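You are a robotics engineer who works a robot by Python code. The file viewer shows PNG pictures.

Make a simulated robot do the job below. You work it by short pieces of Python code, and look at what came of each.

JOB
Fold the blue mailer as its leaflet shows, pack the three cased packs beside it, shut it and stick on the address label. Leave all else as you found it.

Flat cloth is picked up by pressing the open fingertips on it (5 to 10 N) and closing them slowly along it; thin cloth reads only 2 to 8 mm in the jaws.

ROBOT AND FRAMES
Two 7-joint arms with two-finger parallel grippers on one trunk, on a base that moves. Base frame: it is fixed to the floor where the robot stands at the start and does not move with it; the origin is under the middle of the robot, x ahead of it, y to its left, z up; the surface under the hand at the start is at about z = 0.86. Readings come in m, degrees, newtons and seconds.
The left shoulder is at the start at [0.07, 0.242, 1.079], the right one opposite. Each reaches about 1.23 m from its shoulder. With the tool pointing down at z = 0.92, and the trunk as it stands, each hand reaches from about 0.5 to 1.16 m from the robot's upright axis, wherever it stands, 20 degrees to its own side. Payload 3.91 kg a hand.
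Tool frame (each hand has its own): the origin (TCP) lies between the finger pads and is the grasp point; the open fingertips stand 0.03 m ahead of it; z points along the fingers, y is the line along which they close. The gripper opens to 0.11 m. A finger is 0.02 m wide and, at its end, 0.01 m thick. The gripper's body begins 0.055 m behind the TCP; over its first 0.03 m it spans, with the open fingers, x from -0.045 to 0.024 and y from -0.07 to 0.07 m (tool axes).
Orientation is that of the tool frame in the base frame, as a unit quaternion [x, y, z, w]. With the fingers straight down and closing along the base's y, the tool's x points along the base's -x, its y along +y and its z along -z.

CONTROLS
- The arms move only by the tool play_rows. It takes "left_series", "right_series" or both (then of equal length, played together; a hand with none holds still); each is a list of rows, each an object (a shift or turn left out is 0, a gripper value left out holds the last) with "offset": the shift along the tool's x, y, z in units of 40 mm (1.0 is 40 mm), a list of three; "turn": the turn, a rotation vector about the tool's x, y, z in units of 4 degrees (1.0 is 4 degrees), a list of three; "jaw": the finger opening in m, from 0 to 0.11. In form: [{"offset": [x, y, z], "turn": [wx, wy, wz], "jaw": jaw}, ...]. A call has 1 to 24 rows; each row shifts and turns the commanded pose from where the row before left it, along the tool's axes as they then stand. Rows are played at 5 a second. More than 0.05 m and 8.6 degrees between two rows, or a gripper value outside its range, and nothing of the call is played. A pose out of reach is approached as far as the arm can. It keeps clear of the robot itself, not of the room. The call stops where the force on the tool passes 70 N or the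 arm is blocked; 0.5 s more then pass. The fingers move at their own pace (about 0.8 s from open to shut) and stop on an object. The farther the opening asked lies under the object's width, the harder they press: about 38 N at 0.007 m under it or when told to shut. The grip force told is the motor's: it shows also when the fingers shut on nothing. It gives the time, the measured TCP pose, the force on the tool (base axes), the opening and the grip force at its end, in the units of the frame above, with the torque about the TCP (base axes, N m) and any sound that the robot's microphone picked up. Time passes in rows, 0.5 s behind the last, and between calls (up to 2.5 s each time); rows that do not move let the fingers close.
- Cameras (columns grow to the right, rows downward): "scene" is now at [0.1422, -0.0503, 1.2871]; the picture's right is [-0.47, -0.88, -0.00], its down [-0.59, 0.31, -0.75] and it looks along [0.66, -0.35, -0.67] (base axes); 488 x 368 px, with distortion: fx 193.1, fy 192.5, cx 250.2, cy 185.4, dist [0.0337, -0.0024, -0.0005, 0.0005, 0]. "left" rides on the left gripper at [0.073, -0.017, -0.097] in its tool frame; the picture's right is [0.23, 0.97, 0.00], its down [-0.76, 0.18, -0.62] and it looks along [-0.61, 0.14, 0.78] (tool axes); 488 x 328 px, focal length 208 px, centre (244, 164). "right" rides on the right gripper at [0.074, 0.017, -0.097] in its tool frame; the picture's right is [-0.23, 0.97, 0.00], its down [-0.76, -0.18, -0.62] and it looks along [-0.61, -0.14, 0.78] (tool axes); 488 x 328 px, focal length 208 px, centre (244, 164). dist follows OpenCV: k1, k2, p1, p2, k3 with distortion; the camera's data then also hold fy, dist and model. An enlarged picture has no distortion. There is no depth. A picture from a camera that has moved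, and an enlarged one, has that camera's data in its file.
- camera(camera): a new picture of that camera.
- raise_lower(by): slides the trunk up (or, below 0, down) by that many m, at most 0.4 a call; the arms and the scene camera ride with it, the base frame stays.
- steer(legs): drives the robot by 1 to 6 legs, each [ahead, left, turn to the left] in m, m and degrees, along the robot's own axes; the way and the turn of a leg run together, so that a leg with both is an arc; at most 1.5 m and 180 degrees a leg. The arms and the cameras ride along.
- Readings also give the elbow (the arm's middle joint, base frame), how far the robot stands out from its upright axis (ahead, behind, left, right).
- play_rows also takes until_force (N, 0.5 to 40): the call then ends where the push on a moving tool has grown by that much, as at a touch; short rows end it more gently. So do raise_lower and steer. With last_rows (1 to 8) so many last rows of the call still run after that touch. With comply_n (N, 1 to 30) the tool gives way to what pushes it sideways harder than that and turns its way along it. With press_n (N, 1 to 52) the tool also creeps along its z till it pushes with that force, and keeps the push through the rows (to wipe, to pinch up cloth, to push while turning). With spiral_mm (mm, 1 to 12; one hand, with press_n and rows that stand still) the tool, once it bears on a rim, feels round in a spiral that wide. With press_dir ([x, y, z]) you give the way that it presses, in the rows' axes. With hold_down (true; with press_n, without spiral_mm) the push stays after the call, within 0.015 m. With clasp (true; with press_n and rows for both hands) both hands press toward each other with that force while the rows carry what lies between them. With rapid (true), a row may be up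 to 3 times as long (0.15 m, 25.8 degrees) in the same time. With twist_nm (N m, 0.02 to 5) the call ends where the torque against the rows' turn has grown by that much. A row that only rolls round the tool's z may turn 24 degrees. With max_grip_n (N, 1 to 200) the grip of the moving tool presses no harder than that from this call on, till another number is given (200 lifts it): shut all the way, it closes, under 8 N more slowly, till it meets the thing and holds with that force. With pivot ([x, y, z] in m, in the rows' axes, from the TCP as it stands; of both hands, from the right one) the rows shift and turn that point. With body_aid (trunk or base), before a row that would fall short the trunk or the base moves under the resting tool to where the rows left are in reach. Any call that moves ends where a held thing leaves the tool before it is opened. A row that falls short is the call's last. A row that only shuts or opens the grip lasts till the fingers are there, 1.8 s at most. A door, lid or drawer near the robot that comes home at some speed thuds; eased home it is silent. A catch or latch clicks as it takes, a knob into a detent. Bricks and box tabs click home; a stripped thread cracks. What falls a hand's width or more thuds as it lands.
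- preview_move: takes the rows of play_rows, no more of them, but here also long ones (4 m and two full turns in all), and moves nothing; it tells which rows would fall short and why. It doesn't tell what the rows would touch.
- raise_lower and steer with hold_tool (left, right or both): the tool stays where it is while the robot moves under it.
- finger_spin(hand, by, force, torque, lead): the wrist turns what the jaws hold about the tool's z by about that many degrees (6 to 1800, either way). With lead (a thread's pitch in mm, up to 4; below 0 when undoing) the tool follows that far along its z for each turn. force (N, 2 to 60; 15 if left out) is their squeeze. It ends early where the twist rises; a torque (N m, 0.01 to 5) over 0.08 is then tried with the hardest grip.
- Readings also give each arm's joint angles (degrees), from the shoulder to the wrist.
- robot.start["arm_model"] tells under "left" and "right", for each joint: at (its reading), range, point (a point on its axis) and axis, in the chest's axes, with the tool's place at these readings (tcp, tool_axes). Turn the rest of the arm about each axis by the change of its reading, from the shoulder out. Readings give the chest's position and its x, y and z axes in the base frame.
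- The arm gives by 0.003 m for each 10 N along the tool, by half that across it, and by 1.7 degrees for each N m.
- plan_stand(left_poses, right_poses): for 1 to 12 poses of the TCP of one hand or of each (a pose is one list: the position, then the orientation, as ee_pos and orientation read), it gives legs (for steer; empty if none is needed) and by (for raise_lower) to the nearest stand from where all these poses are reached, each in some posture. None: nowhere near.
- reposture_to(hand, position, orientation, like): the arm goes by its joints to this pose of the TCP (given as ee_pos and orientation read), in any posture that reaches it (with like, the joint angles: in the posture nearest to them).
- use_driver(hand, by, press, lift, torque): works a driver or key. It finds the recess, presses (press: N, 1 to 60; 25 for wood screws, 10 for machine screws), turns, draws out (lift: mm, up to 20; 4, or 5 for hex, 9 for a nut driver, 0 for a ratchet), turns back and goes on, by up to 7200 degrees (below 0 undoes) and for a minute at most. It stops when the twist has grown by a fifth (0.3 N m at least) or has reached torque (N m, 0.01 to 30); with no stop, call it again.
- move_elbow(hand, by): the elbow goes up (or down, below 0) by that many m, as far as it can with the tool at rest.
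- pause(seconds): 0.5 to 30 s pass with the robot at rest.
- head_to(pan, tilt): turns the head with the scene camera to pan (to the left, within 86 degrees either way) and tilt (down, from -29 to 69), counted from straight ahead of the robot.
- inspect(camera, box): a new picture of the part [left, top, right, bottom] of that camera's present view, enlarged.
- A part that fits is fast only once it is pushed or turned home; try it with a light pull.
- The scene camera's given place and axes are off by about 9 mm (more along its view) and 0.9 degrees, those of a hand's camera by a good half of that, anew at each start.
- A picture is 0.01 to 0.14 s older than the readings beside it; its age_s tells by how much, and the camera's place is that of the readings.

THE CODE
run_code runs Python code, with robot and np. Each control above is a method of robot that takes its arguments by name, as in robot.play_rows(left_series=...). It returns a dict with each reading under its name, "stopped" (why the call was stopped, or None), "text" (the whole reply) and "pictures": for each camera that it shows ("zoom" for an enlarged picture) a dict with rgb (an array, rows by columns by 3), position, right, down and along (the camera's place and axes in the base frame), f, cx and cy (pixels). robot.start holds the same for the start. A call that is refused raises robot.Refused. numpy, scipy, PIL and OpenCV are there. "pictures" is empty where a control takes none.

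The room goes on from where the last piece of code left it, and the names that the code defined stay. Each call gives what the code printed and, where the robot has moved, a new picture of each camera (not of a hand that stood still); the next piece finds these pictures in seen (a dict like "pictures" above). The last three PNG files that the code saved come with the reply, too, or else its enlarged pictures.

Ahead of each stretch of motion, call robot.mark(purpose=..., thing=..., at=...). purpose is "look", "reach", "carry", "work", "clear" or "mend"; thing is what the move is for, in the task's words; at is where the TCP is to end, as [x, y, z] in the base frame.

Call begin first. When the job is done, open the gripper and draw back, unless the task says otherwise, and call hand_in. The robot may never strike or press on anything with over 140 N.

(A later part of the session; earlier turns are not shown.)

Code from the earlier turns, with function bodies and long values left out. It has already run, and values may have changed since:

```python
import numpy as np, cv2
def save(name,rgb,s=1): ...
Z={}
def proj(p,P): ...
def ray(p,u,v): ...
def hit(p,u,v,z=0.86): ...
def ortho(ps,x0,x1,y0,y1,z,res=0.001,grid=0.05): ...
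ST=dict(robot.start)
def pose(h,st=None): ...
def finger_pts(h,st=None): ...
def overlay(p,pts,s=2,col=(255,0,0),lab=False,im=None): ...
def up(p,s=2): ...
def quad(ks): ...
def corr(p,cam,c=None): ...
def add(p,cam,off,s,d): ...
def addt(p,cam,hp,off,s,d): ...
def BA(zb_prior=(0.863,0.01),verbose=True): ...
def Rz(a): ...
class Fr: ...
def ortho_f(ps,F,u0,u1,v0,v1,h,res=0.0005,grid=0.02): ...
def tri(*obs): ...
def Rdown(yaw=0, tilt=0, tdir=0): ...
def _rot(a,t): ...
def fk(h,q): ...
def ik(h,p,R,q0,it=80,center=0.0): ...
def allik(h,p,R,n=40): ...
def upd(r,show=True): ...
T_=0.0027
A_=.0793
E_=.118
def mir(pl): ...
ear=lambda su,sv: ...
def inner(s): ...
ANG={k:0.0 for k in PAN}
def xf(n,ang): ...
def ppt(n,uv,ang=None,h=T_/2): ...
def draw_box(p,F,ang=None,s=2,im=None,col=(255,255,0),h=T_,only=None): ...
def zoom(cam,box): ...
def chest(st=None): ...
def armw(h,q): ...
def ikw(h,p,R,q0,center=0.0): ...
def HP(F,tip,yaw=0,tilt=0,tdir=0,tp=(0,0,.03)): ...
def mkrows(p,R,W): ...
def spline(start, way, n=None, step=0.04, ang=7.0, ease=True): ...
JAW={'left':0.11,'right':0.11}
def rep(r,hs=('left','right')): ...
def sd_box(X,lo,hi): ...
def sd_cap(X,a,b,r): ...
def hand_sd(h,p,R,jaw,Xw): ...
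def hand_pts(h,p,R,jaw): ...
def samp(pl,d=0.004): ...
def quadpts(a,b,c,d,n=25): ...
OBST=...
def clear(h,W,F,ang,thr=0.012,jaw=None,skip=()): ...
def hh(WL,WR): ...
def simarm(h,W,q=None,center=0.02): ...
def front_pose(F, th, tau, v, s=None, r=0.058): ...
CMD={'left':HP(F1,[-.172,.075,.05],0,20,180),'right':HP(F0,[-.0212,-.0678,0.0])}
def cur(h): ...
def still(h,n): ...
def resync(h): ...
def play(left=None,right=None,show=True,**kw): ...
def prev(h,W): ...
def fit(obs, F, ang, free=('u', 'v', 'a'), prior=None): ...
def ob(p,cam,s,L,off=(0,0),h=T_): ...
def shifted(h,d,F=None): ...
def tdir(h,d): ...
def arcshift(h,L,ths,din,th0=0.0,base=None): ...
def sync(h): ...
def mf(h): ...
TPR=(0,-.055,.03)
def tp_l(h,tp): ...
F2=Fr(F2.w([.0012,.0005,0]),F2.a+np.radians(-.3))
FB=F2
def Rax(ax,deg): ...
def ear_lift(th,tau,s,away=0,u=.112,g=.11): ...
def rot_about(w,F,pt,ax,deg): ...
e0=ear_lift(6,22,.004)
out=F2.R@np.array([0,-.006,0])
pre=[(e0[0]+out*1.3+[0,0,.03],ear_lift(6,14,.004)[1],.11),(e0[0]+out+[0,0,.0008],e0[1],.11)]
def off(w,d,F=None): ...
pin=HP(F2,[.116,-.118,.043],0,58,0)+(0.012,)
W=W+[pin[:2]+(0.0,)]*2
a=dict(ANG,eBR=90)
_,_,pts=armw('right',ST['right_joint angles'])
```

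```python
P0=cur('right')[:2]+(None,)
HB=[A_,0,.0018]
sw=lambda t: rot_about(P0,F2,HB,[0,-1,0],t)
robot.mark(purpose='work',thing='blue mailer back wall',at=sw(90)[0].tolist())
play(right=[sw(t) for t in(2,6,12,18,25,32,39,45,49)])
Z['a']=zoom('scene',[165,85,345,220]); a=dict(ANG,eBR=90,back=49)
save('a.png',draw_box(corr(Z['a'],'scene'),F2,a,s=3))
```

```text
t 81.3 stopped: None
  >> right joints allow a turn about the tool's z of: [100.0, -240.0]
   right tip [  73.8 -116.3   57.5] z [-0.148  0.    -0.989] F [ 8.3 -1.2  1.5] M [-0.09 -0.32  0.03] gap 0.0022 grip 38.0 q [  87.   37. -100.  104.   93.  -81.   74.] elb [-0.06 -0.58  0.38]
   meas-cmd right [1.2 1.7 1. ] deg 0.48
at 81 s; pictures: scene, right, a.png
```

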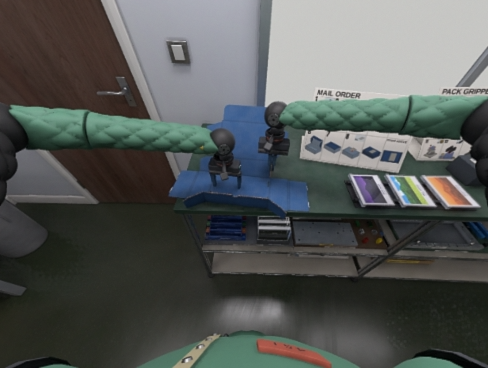

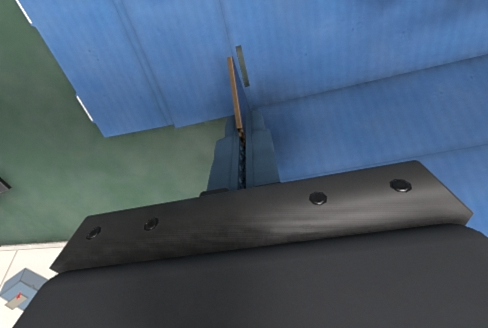

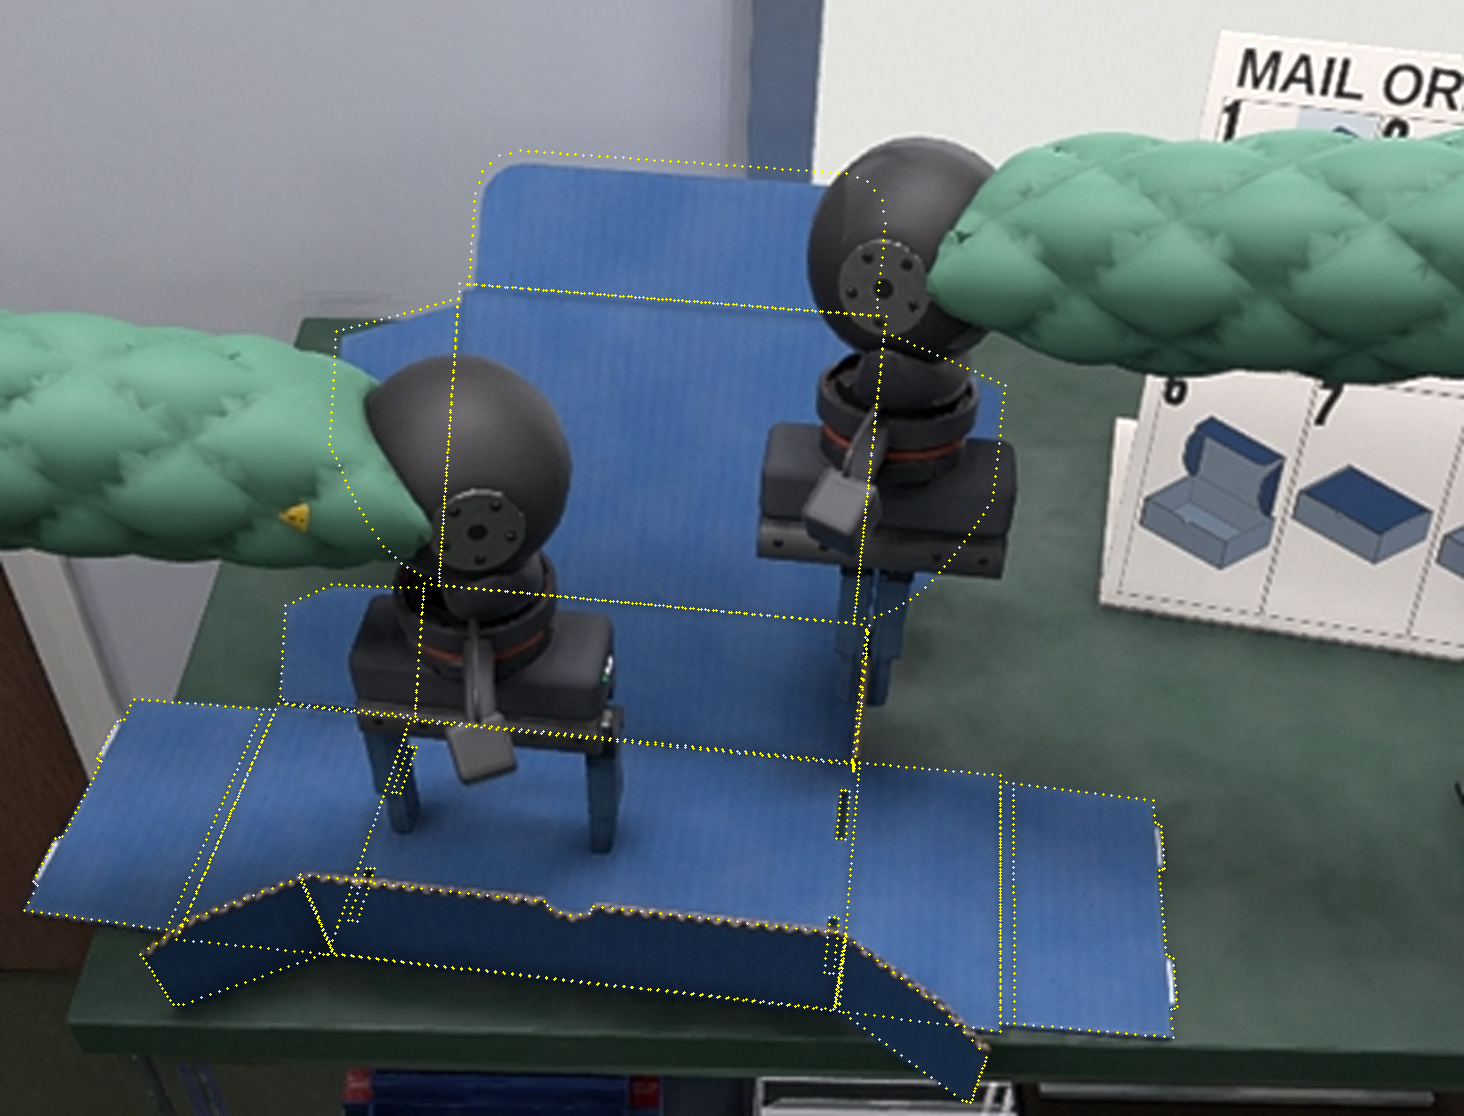

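```python
def sw2(t,e):
    w=rot_about(P0,F2,[0,-.118,.0018],[-1,0,0],e); return rot_about(w,F2,HB,[0,-1,0],t)
TE=[(53,1),(59,4),(65,8),(71,13),(77,18),(82,23),(86,27),(89,29.5),(90,30)]
for t,e in TE[3::2]+TE[-1:]:
    w=sw2(t,e); a=dict(ANG,back=t,eBR=90+e)
    print(t,e,F2.l(w[0]+w[1][:,2]*.03).round(3),clear('right',w[:2]+(.003,),F2,a,0.02,skip=('eBR',)),clear('left',cur('left'),F2,a,0.02,skip=('floor','oL')),hh(cur('left'),w[:2]+(.003,)))
W=[sw2(*x) for x in TE]; prev('right',W)
play(right=W+[W[-1]]*2); print(mf('right'))
ANG.update(back=90,eBR=120)
Z['a']=zoom('scene',[165,85,345,220]); Z['b']=zoom('right',[80,20,380,220]);Z['c']=zoom('left',[0,0,300,200])
save('a.png',draw_box(corr(Z['a'],'scene'),F2,s=3)); save('b.png',np.hstack([draw_box(corr(Z['b'],'right'),F2),draw_box(corr(Z['c'],'left'),F2)]))
```

```text
71 13 [ 0.053 -0.109  0.05 ] {} {} 32
82 23 [ 0.047 -0.102  0.043] {} {} 9
89 29.5 [ 0.044 -0.098  0.039] {'cam:front': 18.9, 'body:lid': 19.0} {'wrist:lid': 18.3} -6
90 30 [ 0.044 -0.097  0.039] {'cam:front': 16.1, 'body:lid': 18.3} {'wrist:lid': 14.6, 'wrist:tuck': 16.3} -6
right preview: every row is in reach
t 83.6 stopped: None
   left_mean force: [-4.38, 0.08, 29.52]
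   right_mean force: [2.6, -0.74, 5.31]
  >> right joints allow a turn about the tool's z of: [40.0, -260.0]
   right tip [ 43.7 -96.7  41.4] z [ 0.471 -0.28  -0.837] F [3.2 0.1 5.6] M [-0.72 -0.27  0.19] gap 0.0022 grip 37.9 q [  88.   29. -110.  118.   53.  -94.  131.] elb [-0.03 -0.51  0.39]
   meas-cmd right [-0.3  1.1  2.6] deg 1.46
[2.69 0.26 5.31]
at 84 s; pictures: scene, right, a.png, b.png
```

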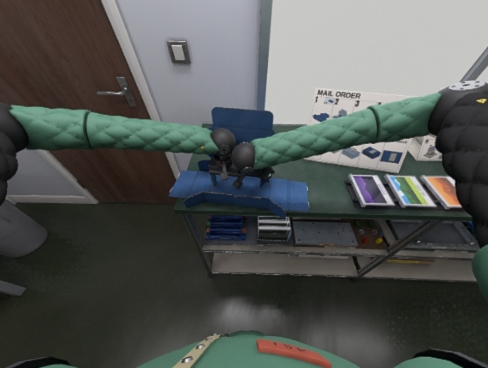

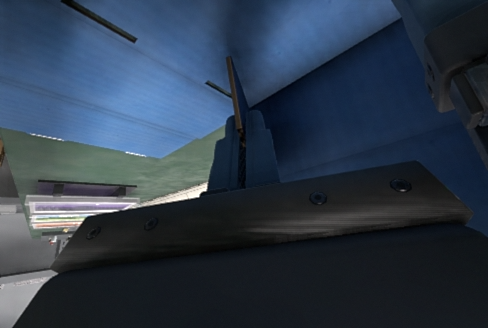

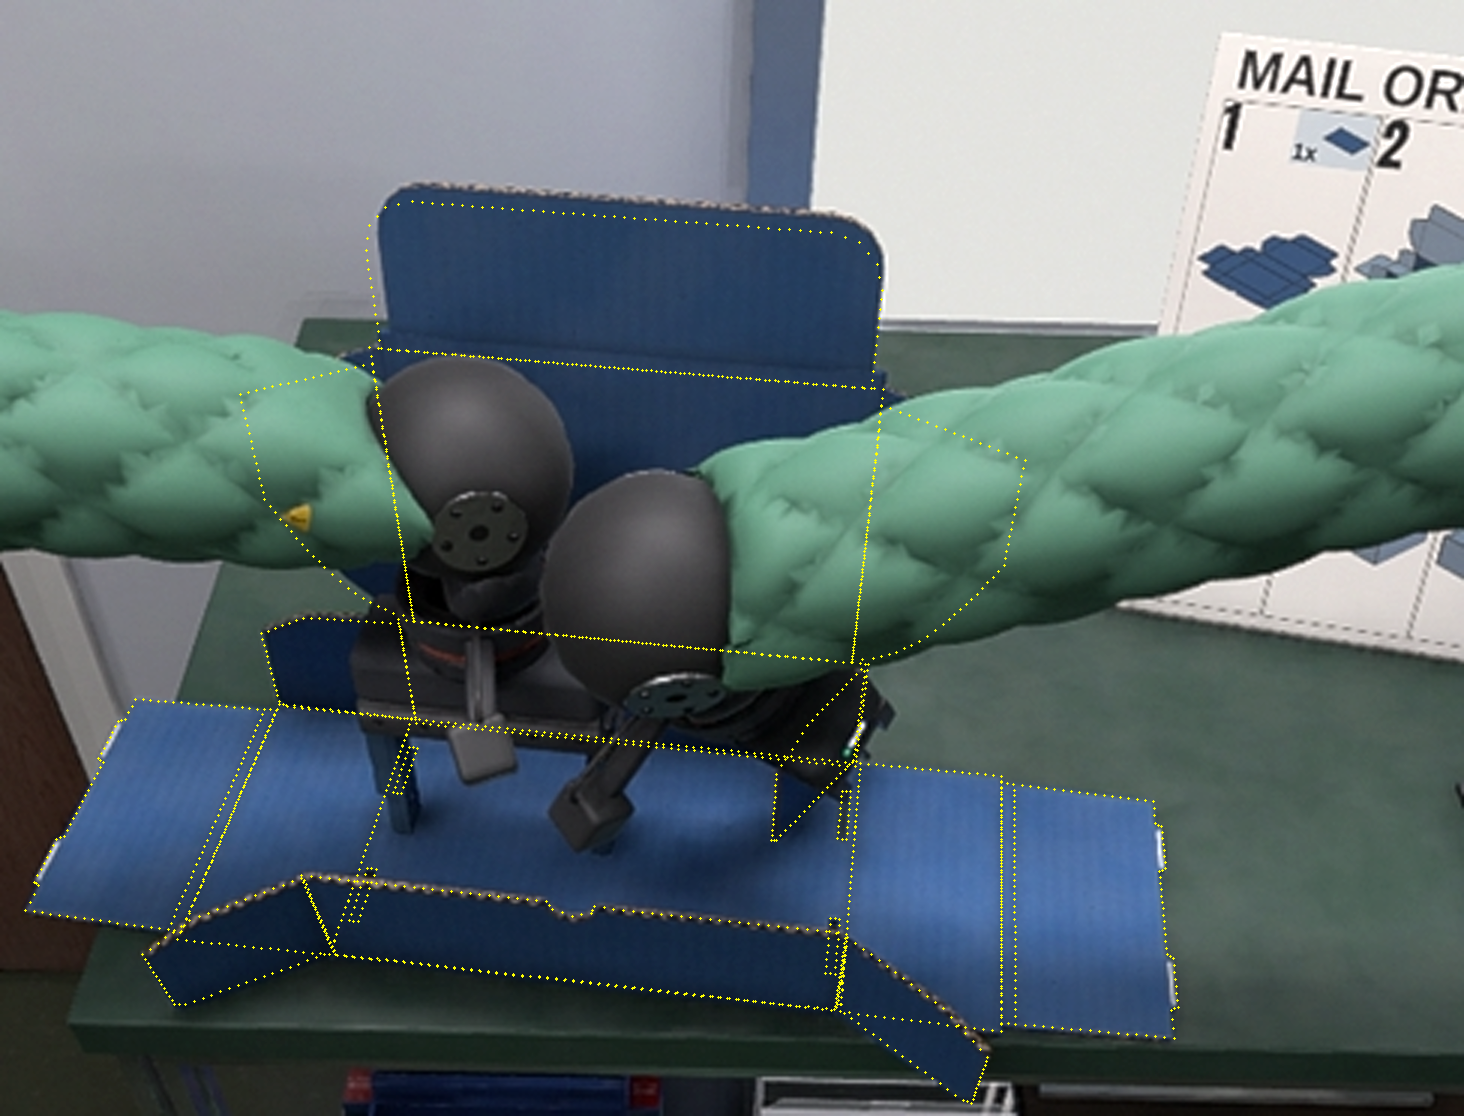

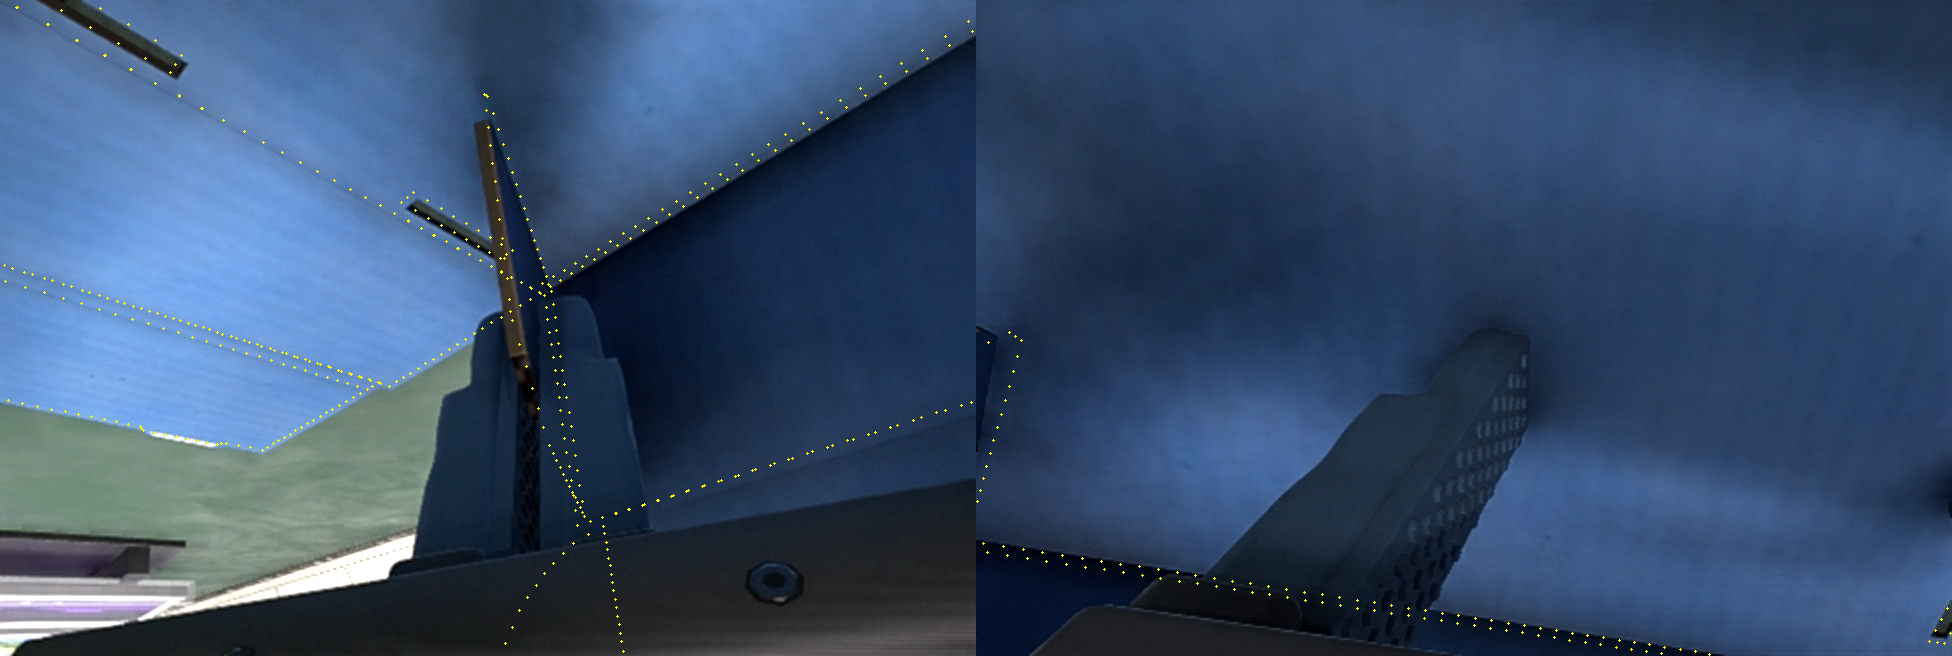

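```python
O=ob(Z['a'],'scene',3,[('eBL',(.134,.1925),(262,632)),('tuck',(.3745,.083),(412,184)),('tuck',(.3745,-.083),(852,213)),('iL',(.0735,.272),(133,700)),('iR',(.0735,-.272),(1153,800)),('iR',(-.0735,-.272),(1172,1037)),('iL',(-.0735,.272),(26,909)),('front',(-.1523,-.118),(846,934)),('front',(-.1523,.118),(303,877)),('lid',(.307,.11),(374,331)),('lid',(.307,-.11),(880,370))])
G,a=fit(O,F2,ANG,free=('u','v','a','back','lid','front'))
ANG.update(back=87.5,lid=-0.5)
def straddle(F,e,beta,tilt,r,h,back=None,slack=0.0):
    # jaws across the left back ear (fold angle e); r,h: middle of the two fingertips along the ear and over the floor
    g=0.02*np.tan(np.radians(beta))+(T_+slack)/np.cos(np.radians(beta))
    Rl=Rdown(0); Rl=Rz(np.radians(-90+beta))@Rl; Rl=Rax([-1,0,0],tilt)@Rl
    w=(F.w([A_,E_+r,h])-F.R@Rl@np.array([0,0,.03]),F.R@Rl,g)
    w=rot_about(w,F,[A_,E_,0],[0,0,1],e)
    return rot_about(w,F,[A_,0,T_/2],[0,-1,0],(ANG['back'] if back is None else back)-90)
qL=np.array(ST['left_joint angles'])
for beta in(45,55,62):
    for tilt in(25,35,45):
        w=straddle(F2,0,beta,tilt,.05,.035,slack=.002); q,e=ikw('left',w[0],w[1],qL,center=0.1)
        print(beta,tilt,round(w[2],3),q.round(),round(e,4),F2.l(armw('left',q)[2][3]).round(2),clear('left',w,F2,ANG,0.012,skip=('eBL',)))
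```

```text
fit {'u': np.float64(0.4), 'v': np.float64(0.2), 'a': np.float64(0.1), 'back': np.float64(87.7), 'lid': np.float64(-1.1), 'front': np.float64(80.5)} rms mm 1.81 in F0 [-92.   69.1   0. ] -7.24
45 25 0.027 [  80.   52.  -95.  103.  -86.   64. -172.] 0.083 [-0.32  0.58  0.35] {'body:wL': -12.8}
45 35 0.027 [  43.   52.  -49.  103.  -93.   77. -172.] 0.1472 [-0.42  0.58  0.17] {'body:wL': -1.1}
45 45 0.027 [  38.   55.  -47.  103.  -85.   70. -172.] 0.1861 [-0.46  0.59  0.17] {}
55 25 0.037 [  66.   50.  -77.   99.  -87.   73. -172.] 0.0397 [-0.33  0.57  0.27] {'f-:wL': 10.3, 'body:wL': -17.9}
55 35 0.037 [  43.   47.  -46.   99.  -92.   82. -172.] 0.0737 [-0.39  0.55  0.14] {'body:wL': -4.9}
55 45 0.037 [  39.   49.  -44.   99.  -83.   76. -172.] 0.1147 [-0.42  0.56  0.13] {}
62 25 0.048 [  68.   48.  -79.   98.  -84.   73. -170.] 0.0 [-0.31  0.56  0.27] {'f-:wL': 6.2, 'body:wL': -16.8}
62 35 0.048 [  40.   41.  -40.   97.  -94.   88. -172.] 0.035 [-0.37  0.51  0.1 ] {'body:wL': -2.7}
62 45 0.048 [  38.   46.  -42.   96.  -83.   79. -172.] 0.0748 [-0.41  0.54  0.12] {'f+:oL': 9.6}
at 84 s; pictures: none, as the robot has not moved
```

```python
def push_pose(F,pan,uv,ang,R,side=-1,extra=0.0,jaw=0.0):
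    # shut fingertips touching the panel's outer (-1) or inner (+1) face at uv with their most advanced tip corner
    Rp,t=xf(pan,ang); n=F.R@Rp[:,2]*side; X=F.w(ppt(pan,uv,ang))+n*(T_/2-extra)
    C=np.array([[x,y,.03] for x in(-.01,.01) for y in(-.009-jaw/2,.009+jaw/2)])@R.T; sup=(-(C-R[:,2]*.03)@n).max()
    return (X+n*sup-R[:,2]*.03,R,jaw)
def ear_uv(pan,r,h):
    su=-1 if pan[1]=='F' else 1; sv=1 if pan[2]=='L' else -1; return (su*(A_+h),sv*(E_+r))
def check(h,W,F,angs,skip=(),thr=0.008,other=None):
    out=[]
    for i,w in enumerate(W):
        a=angs[i] if isinstance(angs,list) else angs
        w=tuple(w[:2])+((w[2] if len(w)>2 and w[2] is not None else JAW[h]),)
        c=clear(h,w,F,a,thr,skip=skip); o=other or cur('right' if h=='left' else 'left')
        d=hh(w,o) if h=='left' else hh(o,w)
        if c or d<15: out.append((i,c,d))
    return out
RL=F2.R@Rdown(0,15,90)
EF=[(-34,81),(-20,84),(0,87),(20,88),(40,88),(60,86),(80,84),(100,80),(120,76),(138,73),(153,71),(164,69),(171,68)]
AF=[dict(ANG,eFL=e,front=f) for e,f in EF]
WF=[push_pose(F2,'eFL',ear_uv('eFL',.057,.032),a,RL) for a in AF]
print([ (F2.l(w[0]+w[1][:,2]*.03)*1e3).round() for w in WF])
Rpress=sw2(95.5,30)[:2]+(.003,)
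print('sweep',check('left',WF,F2,AF,skip=('eFL',),other=Rpress))
w0=WF[0]; st=F2.l(w0[0]+w0[1][:,2]*.03)
resync('left'); CMD['left']=(CMD['left'][0],F2.R@Rdown(0))
app=[HP(F2,[.008,.075,.025],0,3,90)+(0.07,),HP(F2,[-.005,.125,.075],0,8,90)+(0.02,),HP(F2,[-.07,.15,.098],0,13,90)+(0.0,),HP(F2,[st[0]-.012,st[1]-.004,.085],0,15,90)+(0.0,),off(w0,[-.008,-.004,0])]
WA=spline(cur('left'),app,step=0.03); print(len(WA),'approach',check('left',WA,F2,ANG,skip=('floor','oL')))
simarm('left',WA+WF); print('R pressed',clear('right',Rpress,F2,dict(ANG,back=92),0.02,skip=('eBR',)))
```

```text
[array([-127.,  157.,   26.]), array([-115.,  167.,   30.]), array([-92., 175.,  33.]), array([-74., 176.,  34.]), array([-55., 171.,  34.]), array([-39., 159.,  36.]), array([-29., 139.,  39.]), array([-28., 119.,  43.]), array([-33., 101.,  46.]), array([-42.,  85.,  46.]), array([-54.,  73.,  44.]), array([-65.,  66.,  41.]), array([-73.,  63.,  38.])]
sweep []
12 approach [(0, {}, 8), (10, {'f+:eFL': 7.0}, 112), (11, {'f+:eFL': 2.2, 'f-:eFL': 7.2}, 108)]
left err max 0.0000 qmin [  70.   38. -103.  110. -101.   70. -128.] qmax [  84.   62.  -87.  131.  -92.   76. -114.]
R pressed {'cam:front': -1.5}
at 84 s; pictures: none, as the robot has not moved
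```

```python
app[-2]=HP(F2,[st[0]-.018,st[1]-.006,.085],0,15,90)+(0.0,); app[-1]=off(w0,[-.012,-.006,0])
WA=spline(cur('left'),app,step=0.03)
robot.mark(purpose='reach',thing='blue mailer front left ear',at=app[-1][0].tolist())
play(left=WA)
R87=cur('right')
robot.mark(purpose='work',thing='blue mailer (hold it down)',at=sw2(94,30)[0].tolist())
W=[sw2(91.5,30),sw2(93,30),sw2(94,30)]; W+=[W[-1]]*3
play(right=W,press_n=24,press_dir=tdir('right',[0,0,-1]),hold_down=True)
Z['a']=zoom('scene',[165,85,345,230]); Z['b']=zoom('right',[120,20,340,170]);Z['c']=zoom('left',[0,0,488,240])
a=dict(ANG,back=92)
save('a.png',draw_box(corr(Z['a'],'scene'),F2,a,s=3)); save('b.png',np.hstack([draw_box(corr(Z['b'],'right'),F2,a),draw_box(corr(Z['c'],'left'),F2,a)]))
```

```text
t 87.1 stopped: None
  >> left joints allow a turn about the tool's z of: [50.0, -290.0]
   left tip [-141.   150.4   23.7] z [ 0.001 -0.258 -0.966] F [ 0.3  0.8 -0.2] M [ 0.01 -0.03  0.  ] gap 0.0 grip 29.6 q [  81.   61. -102.  130. -100.   64. -119.] elb [-0.39  0.62  0.36]
   meas-cmd left [-1.7 -1.  -2.4] deg 0.23
t 88.7 stopped: None
   left_mean force: [0.17, -0.02, 0.24]
   right_mean force: [-1.77, 0.57, 23.89]
  >> right joints allow a turn about the tool's z of: [70.0, -320.0]
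   right tip [ 39.1 -96.5  37.2] z [ 0.527 -0.281 -0.802] F [-2.5 -0.2 22.3] M [-0.49 -0.24 -0.12] gap 0.0021 grip 38.4 q [  88.   29. -111.  119.   49.  -96.  134.] elb [-0.03 -0.51  0.38]
   meas-cmd right [-2.6  1.4  5.6] deg 1.31
at 89 s; pictures: scene, right, left, a.png, b.png
```

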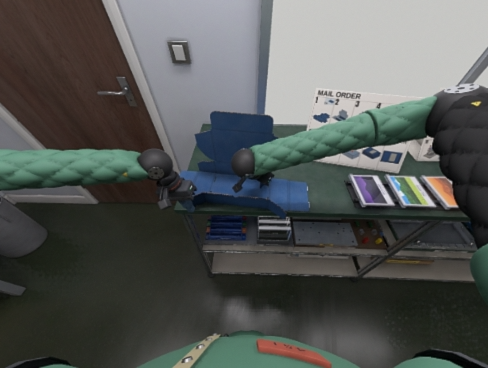

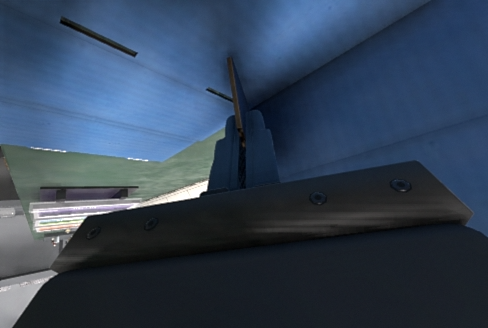

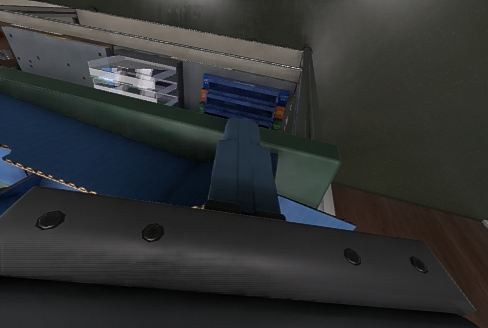

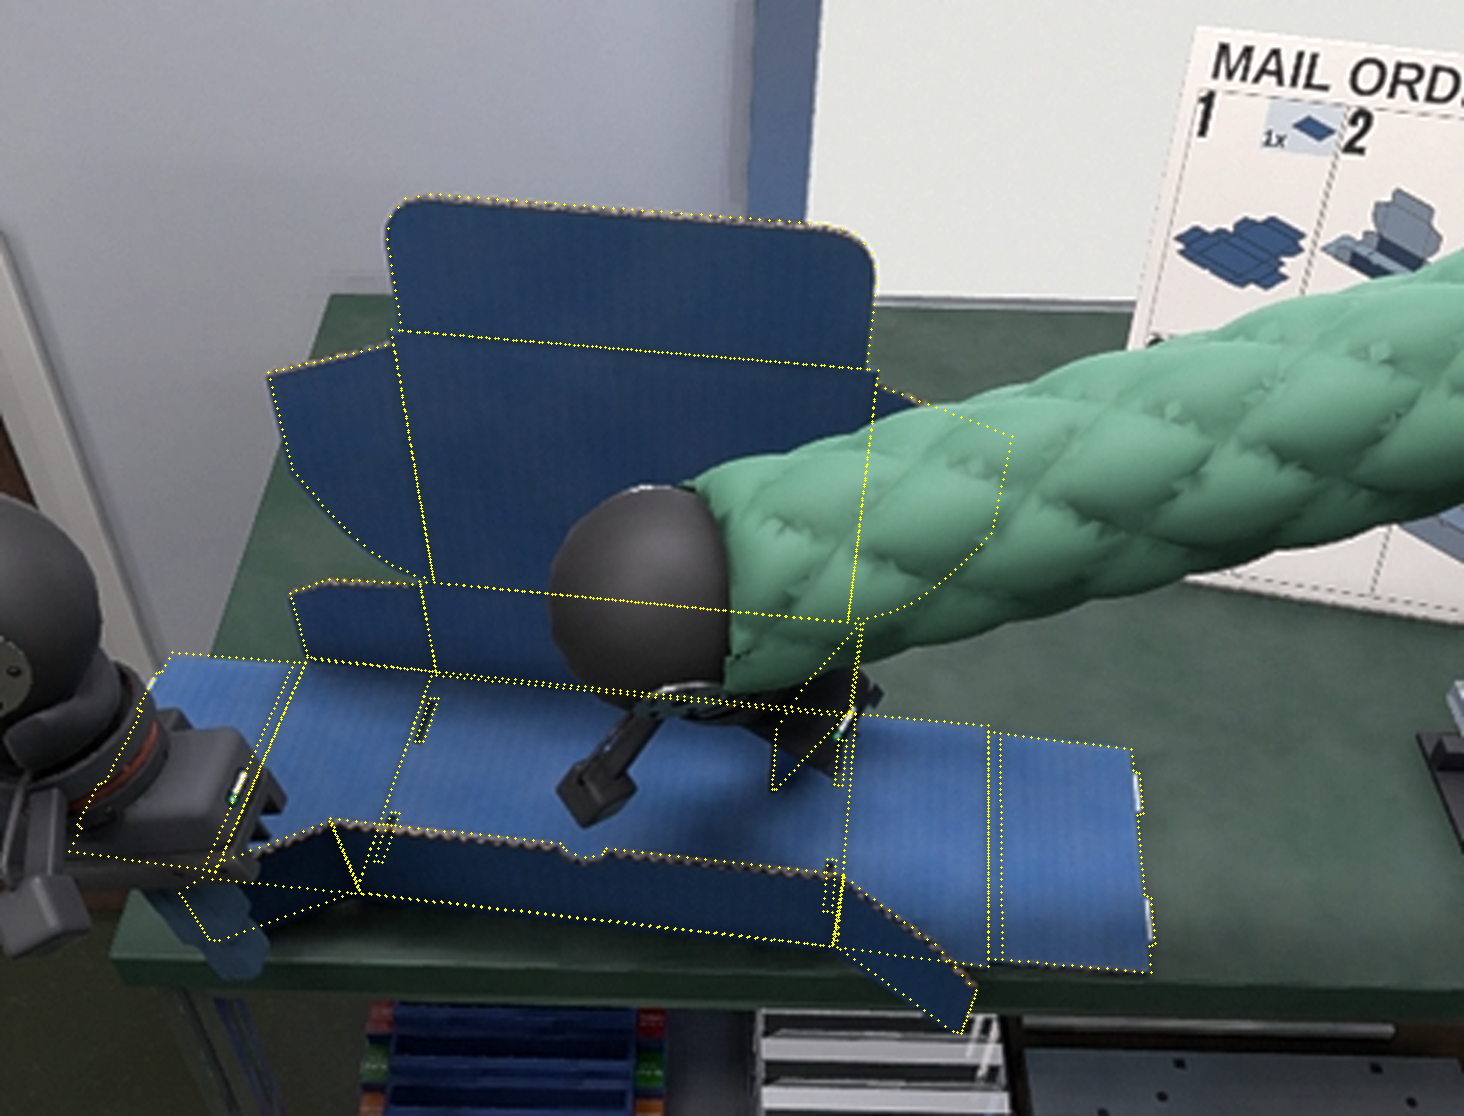

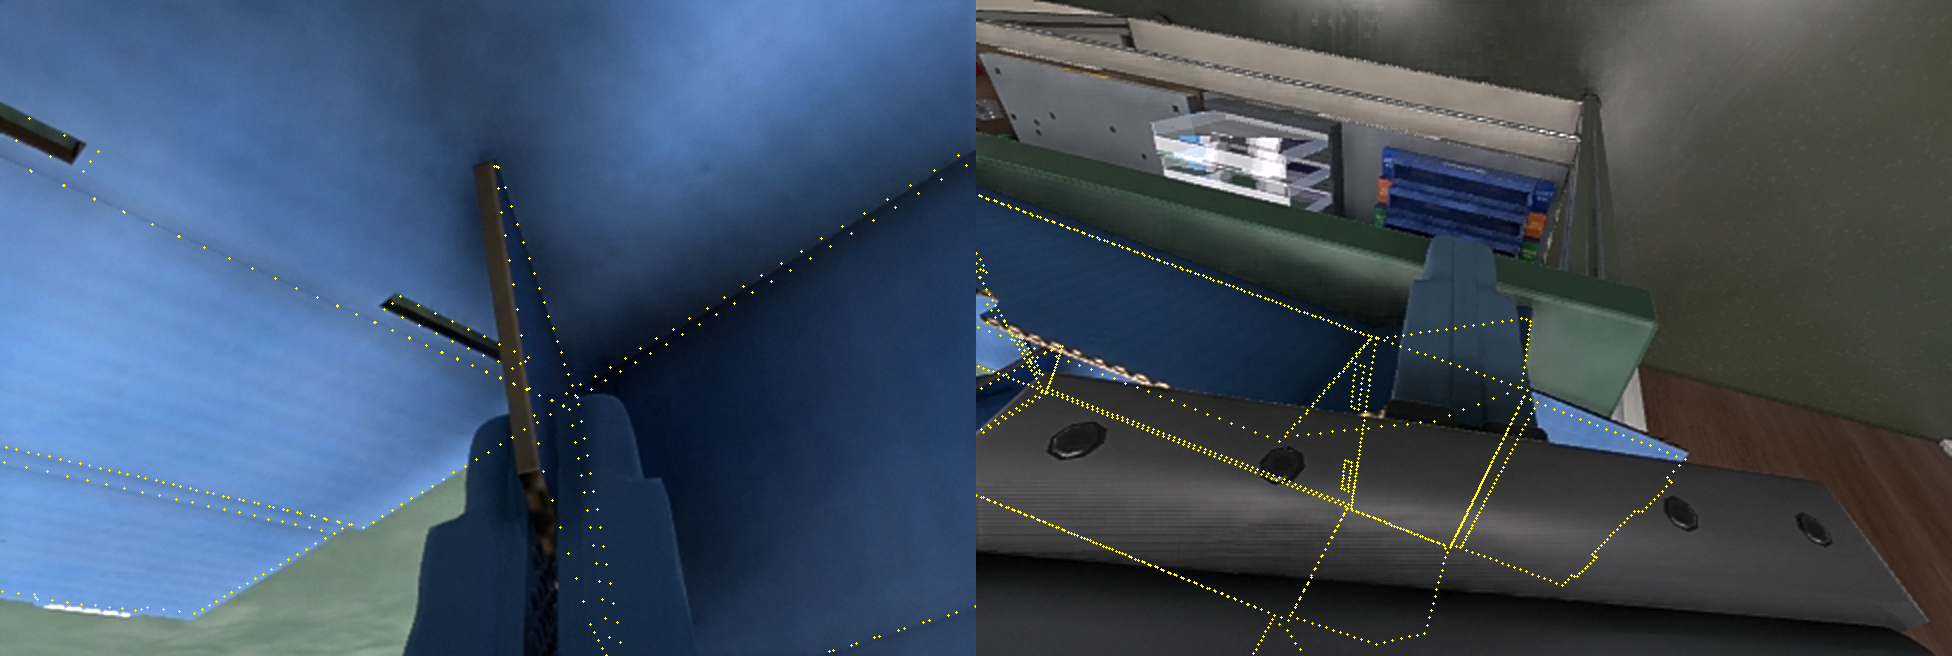

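```python
ANG['back']=92
robot.mark(purpose='work',thing='blue mailer front left ear',at=WF[-1][0].tolist())
play(left=WF+[WF[-1]]*2); print(mf('left'))
Z['a']=zoom('scene',[170,150,270,225]); Z['c']=zoom('left',[0,0,488,240])
a=AF[-1]
save('a.png',np.hstack([draw_box(corr(Z['a'],'scene'),F2,a)[:656],draw_box(corr(Z['c'],'left'),F2,a)]))
```

```text
t 91.9 stopped: None
   left_mean force: [0.19, -0.45, 0.14]
   right_mean force: [-1.63, 0.4, 24.93]
  >> left joints allow a turn about the tool's z of: [60.0, -70.0]
   left tip [-73.7  62.   36.3] z [ 0.001 -0.258 -0.966] F [0.  0.8 0.7] M [ 0.03  0.   -0.02] gap 0.0 grip 29.4 q [  82.   48. -101.  123.  -98.   65. -113.] elb [-0.29  0.56  0.36]
   meas-cmd left [-0.8 -1.5 -2.1] deg 0.23
[ 0.34 -0.35  0.14]
at 92 s; pictures: scene, left, a.png
```

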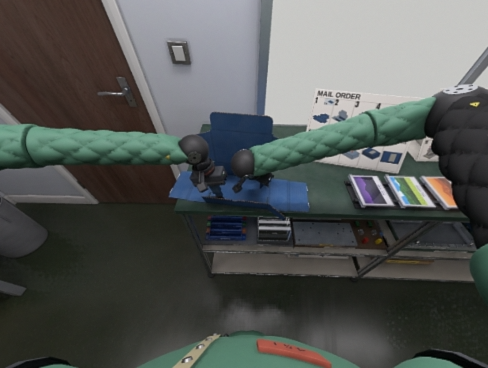

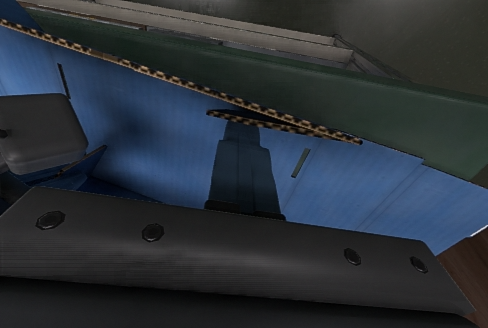

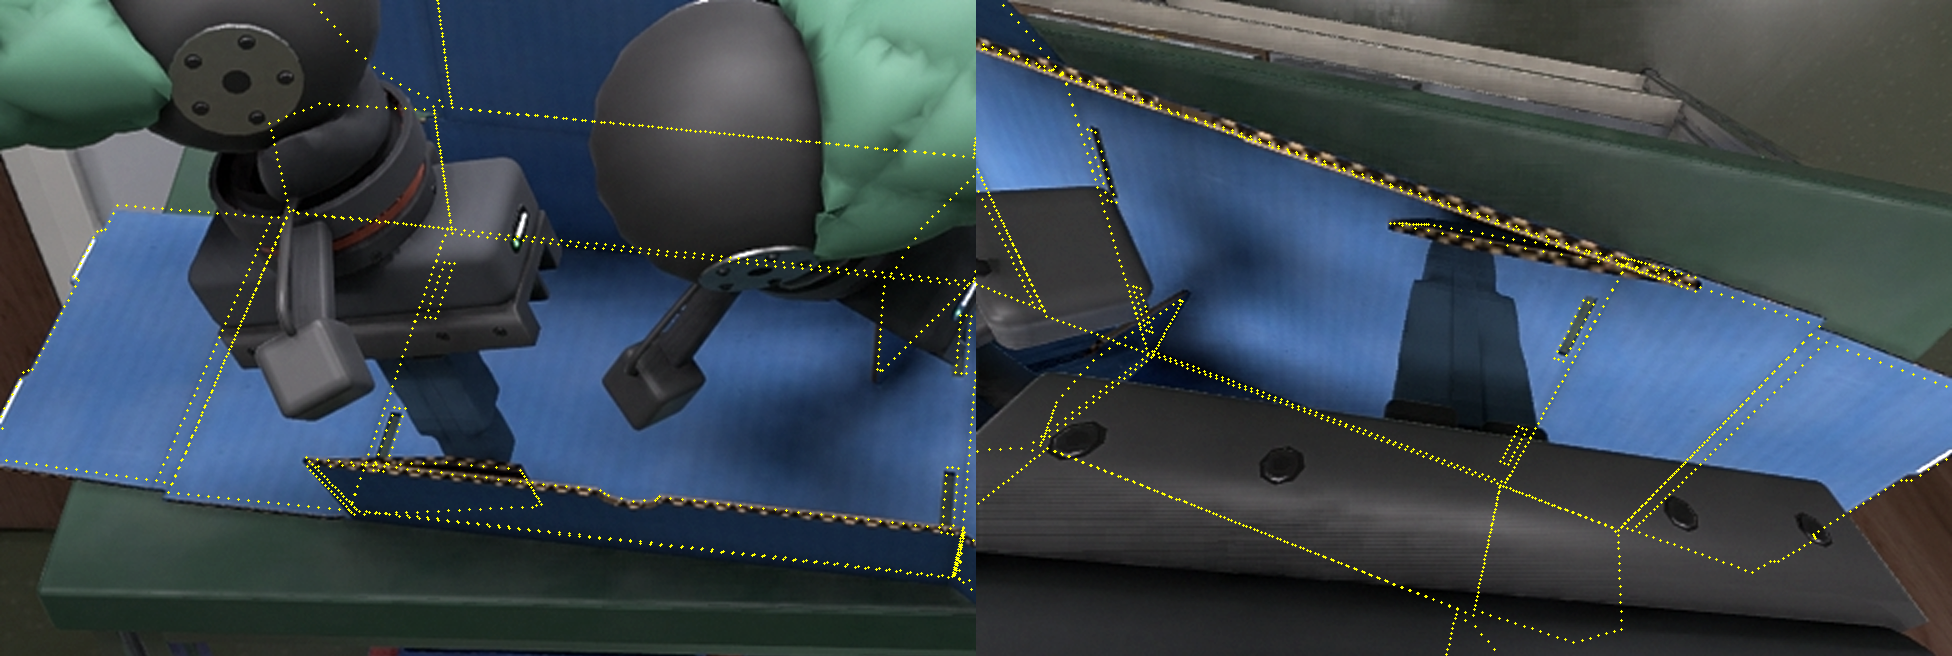

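```python
WB0=[push_pose(F2,'eFL',ear_uv('eFL',.057,.034),dict(ANG,eFL=e,front=f),F2.R@Rdown(0,t,90)) for e,f,t in((160,70,15),(138,74,17),(112,78,20),(88,80,24),(70,80,29))]
ANG.update(eFL=85,front=80)
def RB(e): 
    t=np.interp(e,[0,60,110,172],[42,36,28,26]); d=np.interp(e,[0,60,110,172],[88,95,120,140]); return F2.R@Rdown(0,t,d)
EB=[0,12,26,40,54,68,84,100,116,132,147,160,168,172]
AB=[dict(ANG,eBL=e,back=92 if e<55 else 87.5) for e in EB]
WB=[push_pose(F2,'eBL',ear_uv('eBL',.058,.036),a,RB(e)) for e,a in zip(EB,AB)]
print([(F2.l(w[0]+w[1][:,2]*.03)*1e3).round() for w in WB])
print('sweep',check('left',WB,F2,AB,skip=('eBL',)))
s0=F2.l(WB[0][0]+WB[0][1][:,2]*.03)
tr=[HP(F2,[.02,.20,.04],0,36,90)+(0.0,),HP(F2,[.07,.222,.04],0,42,88)+(0.0,),HP(F2,[.101,.215,.04],0,42,88)+(0.0,),off(WB[0],[.008,0,0])]
WT=spline(WB0[-1],tr,step=0.03,ease=False)
print('transfer',len(WT),check('left',WT,F2,ANG))
Q=simarm('left',WB0+WT+WB); prev('left',WB0+WT+WB)
for w in WB[::3]: print(clear('left',w,F2,dict(ANG,back=90),0.03,skip=('eBL','floor','oL','tL','iL')))
```

```text
[array([ 90., 176.,  38.]), array([ 78., 177.,  37.]), array([ 65., 176.,  37.]), array([ 51., 171.,  36.]), array([ 39., 163.,  36.]), array([ 32., 151.,  39.]), array([ 24., 135.,  40.]), array([ 22., 118.,  40.]), array([ 23., 104.,  40.]), array([29., 89., 40.]), array([38., 76., 39.]), array([50., 68., 39.]), array([58., 64., 38.]), array([62., 62., 38.])]
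sweep [(3, {'body:wL': 6.4}, 184), (4, {'body:wL': 1.4}, 170)]
transfer 7 []
left err max 0.0000 qmin [  52.   45.  -98.   90. -117.   62. -158.] qmax [  81.   58.  -60.  121.  -72.   73. -115.]
left preview: every row is in reach
{'body:wL': 16.9}
{'body:wL': 9.2}
{'f+:eFL': 25.0, 'f-:eFL': 23.7, 'body:wL': 26.1}
{'f+:eFL': 22.3, 'f-:eFL': 29.0}
{'f+:back': 10.6, 'f-:back': 11.1, 'f+:lid': 21.0, 'f-:lid': 20.3, 'body:lid': 10.9, 'wrist:lid': 28.9, 'body:wL': 8.7, 'wrist:wL': 29.0}
at 92 s; pictures: scene
```

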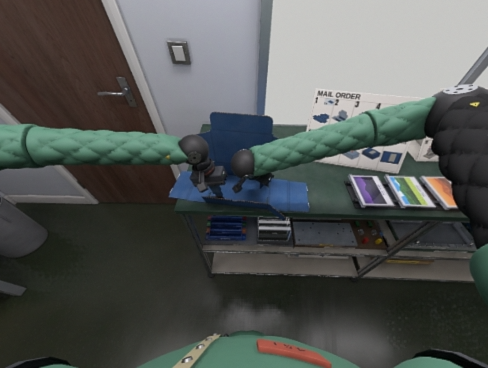

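```python
def RB(e): 
    t=np.interp(e,[0,60,110,172],[42,41,30,27]); d=np.interp(e,[0,60,110,172],[88,103,122,142]); return F2.R@Rdown(0,t,d)
WB=[push_pose(F2,'eBL',ear_uv('eBL',.058,.036),a,RB(e)) for e,a in zip(EB,AB)]
c=check('left',WB,F2,AB,skip=('eBL',)); print(c); assert not c
robot.mark(purpose='reach',thing='blue mailer back left ear',at=WB[0][0].tolist())
play(left=WB0+WT)
Z['a']=zoom('scene',[165,130,265,215]); Z['c']=zoom('left',[0,0,488,240])
save('a.png',np.hstack([draw_box(corr(Z['a'],'scene'),F2)[:656],draw_box(corr(Z['c'],'left'),F2)]))
robot.mark(purpose='work',thing='blue mailer back left ear',at=WB[-1][0].tolist())
play(left=WB[:5])
Z['a']=zoom('scene',[165,130,320,225]); Z['c']=zoom('left',[0,0,488,240])
save('b.png',np.hstack([draw_box(corr(Z['a'],'scene'),F2,AB[4])[:656],draw_box(corr(Z['c'],'left'),F2,AB[4])]))
```

```text
[]
t 94.8 stopped: None
  >> left joints allow a turn about the tool's z of: [10.0, -360.0]
   left tip [ 97.6 175.7  34.2] z [-0.021 -0.667 -0.744] F [-0.3 -0.6 -0.7] M [ 0.03  0.01 -0.01] gap 0.0 grip 28.8 q [  74.   51.  -90.   94.  -61.   59. -160.] elb [-0.32  0.57  0.31]
   meas-cmd left [-0.2 -0.3 -3.5] deg 0.21
t 96.2 stopped: None
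  >> left joints allow a turn about the tool's z of: [20.0, -360.0]
   left tip [ 36.9 162.   34. ] z [ 0.135 -0.646 -0.751] F [1.1 1.6 0.1] M [-0.    0.01  0.03] gap 0.0 grip 29.6 q [  73.   58.  -92.  108.  -73.   46. -152.] elb [-0.38  0.61  0.32]
   meas-cmd left [-2.2 -0.8 -2.1] deg 0.34
at 96 s; pictures: scene, left, a.png, b.png
```

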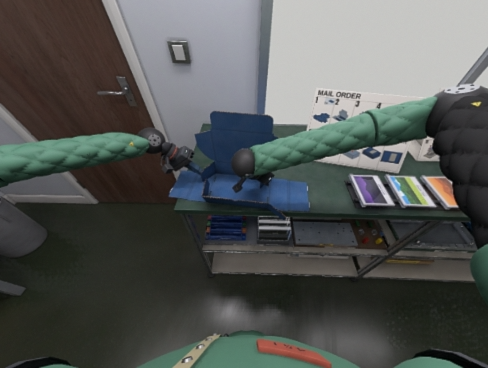

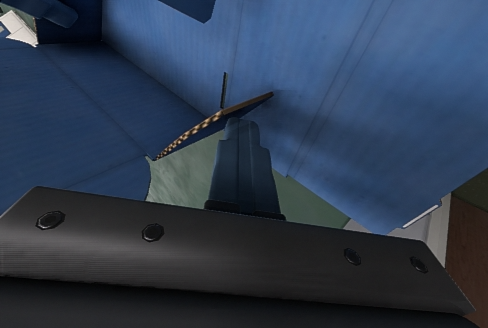

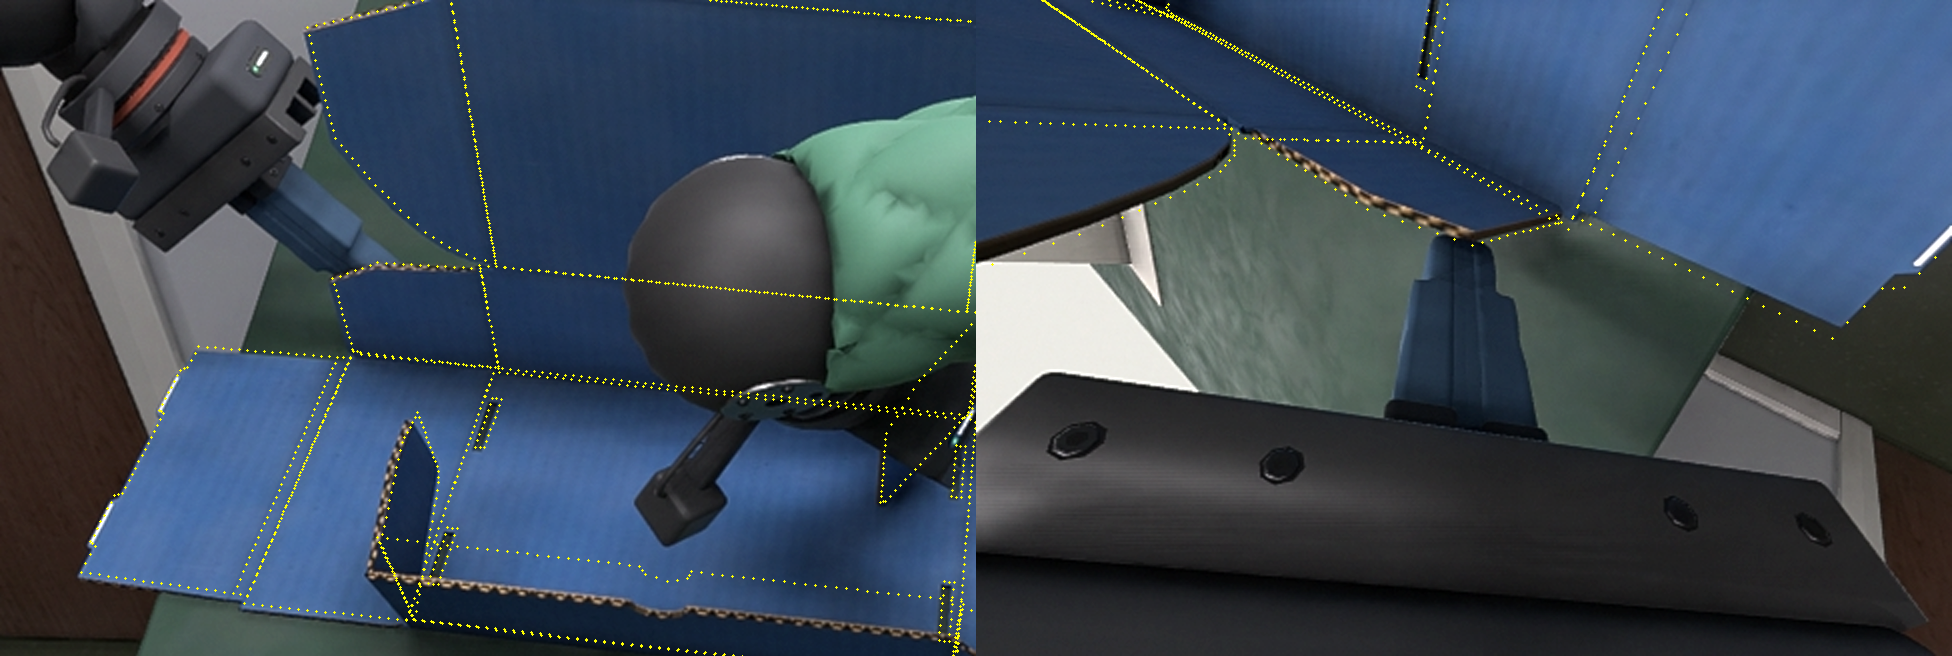

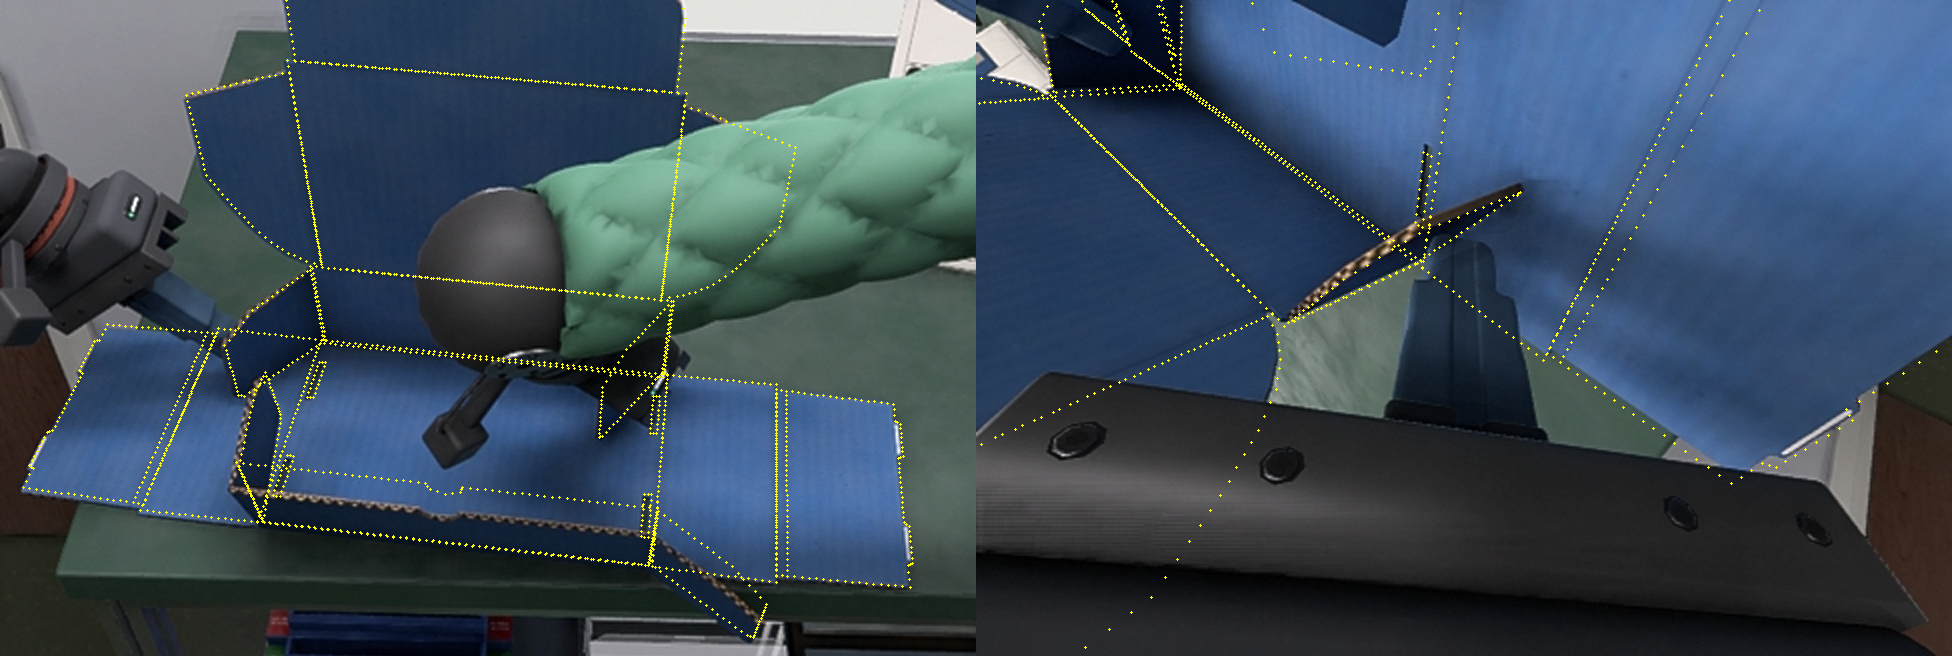

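```python
Z['d']=zoom('scene',[195,175,300,228])
O=ob(Z['a'],'scene',2,[('front',(-.1523,.118),(231,487)),('front',(-.1523,-.118),(657,535)),('eFR',(-.134,-.1925),(763,622)),('eFL',(-.134,.1925),(258,378)),('iL',(.0735,.272),(104,326)),('iL',(-.0735,.272),(22,489)),('iR',(.0735,-.272),(894,404)),('iR',(-.0735,-.272),(909,587))],h=T_/2)
O+=ob(Z['c'],'left',2,[('eFL',(-.082,.1885),(1385,46))],off=(976,0),h=T_/2)
G,a=fit(O,F2,ANG,free=('u','v','a','front','eFL','eFR'))
save('a.png',draw_box(corr(Z['d'],'scene'),G,a,s=3,only=('front','eFL','eFR')))
```

```text
fit {'u': np.float64(0.8), 'v': np.float64(0.7), 'a': np.float64(0.2), 'front': np.float64(67.9), 'eFL': np.float64(88.8), 'eFR': np.float64(-30.3)} rms mm 0.98 in F0 [-91.5  69.5   0. ] -7.14
at 96 s; pictures: a.png
```

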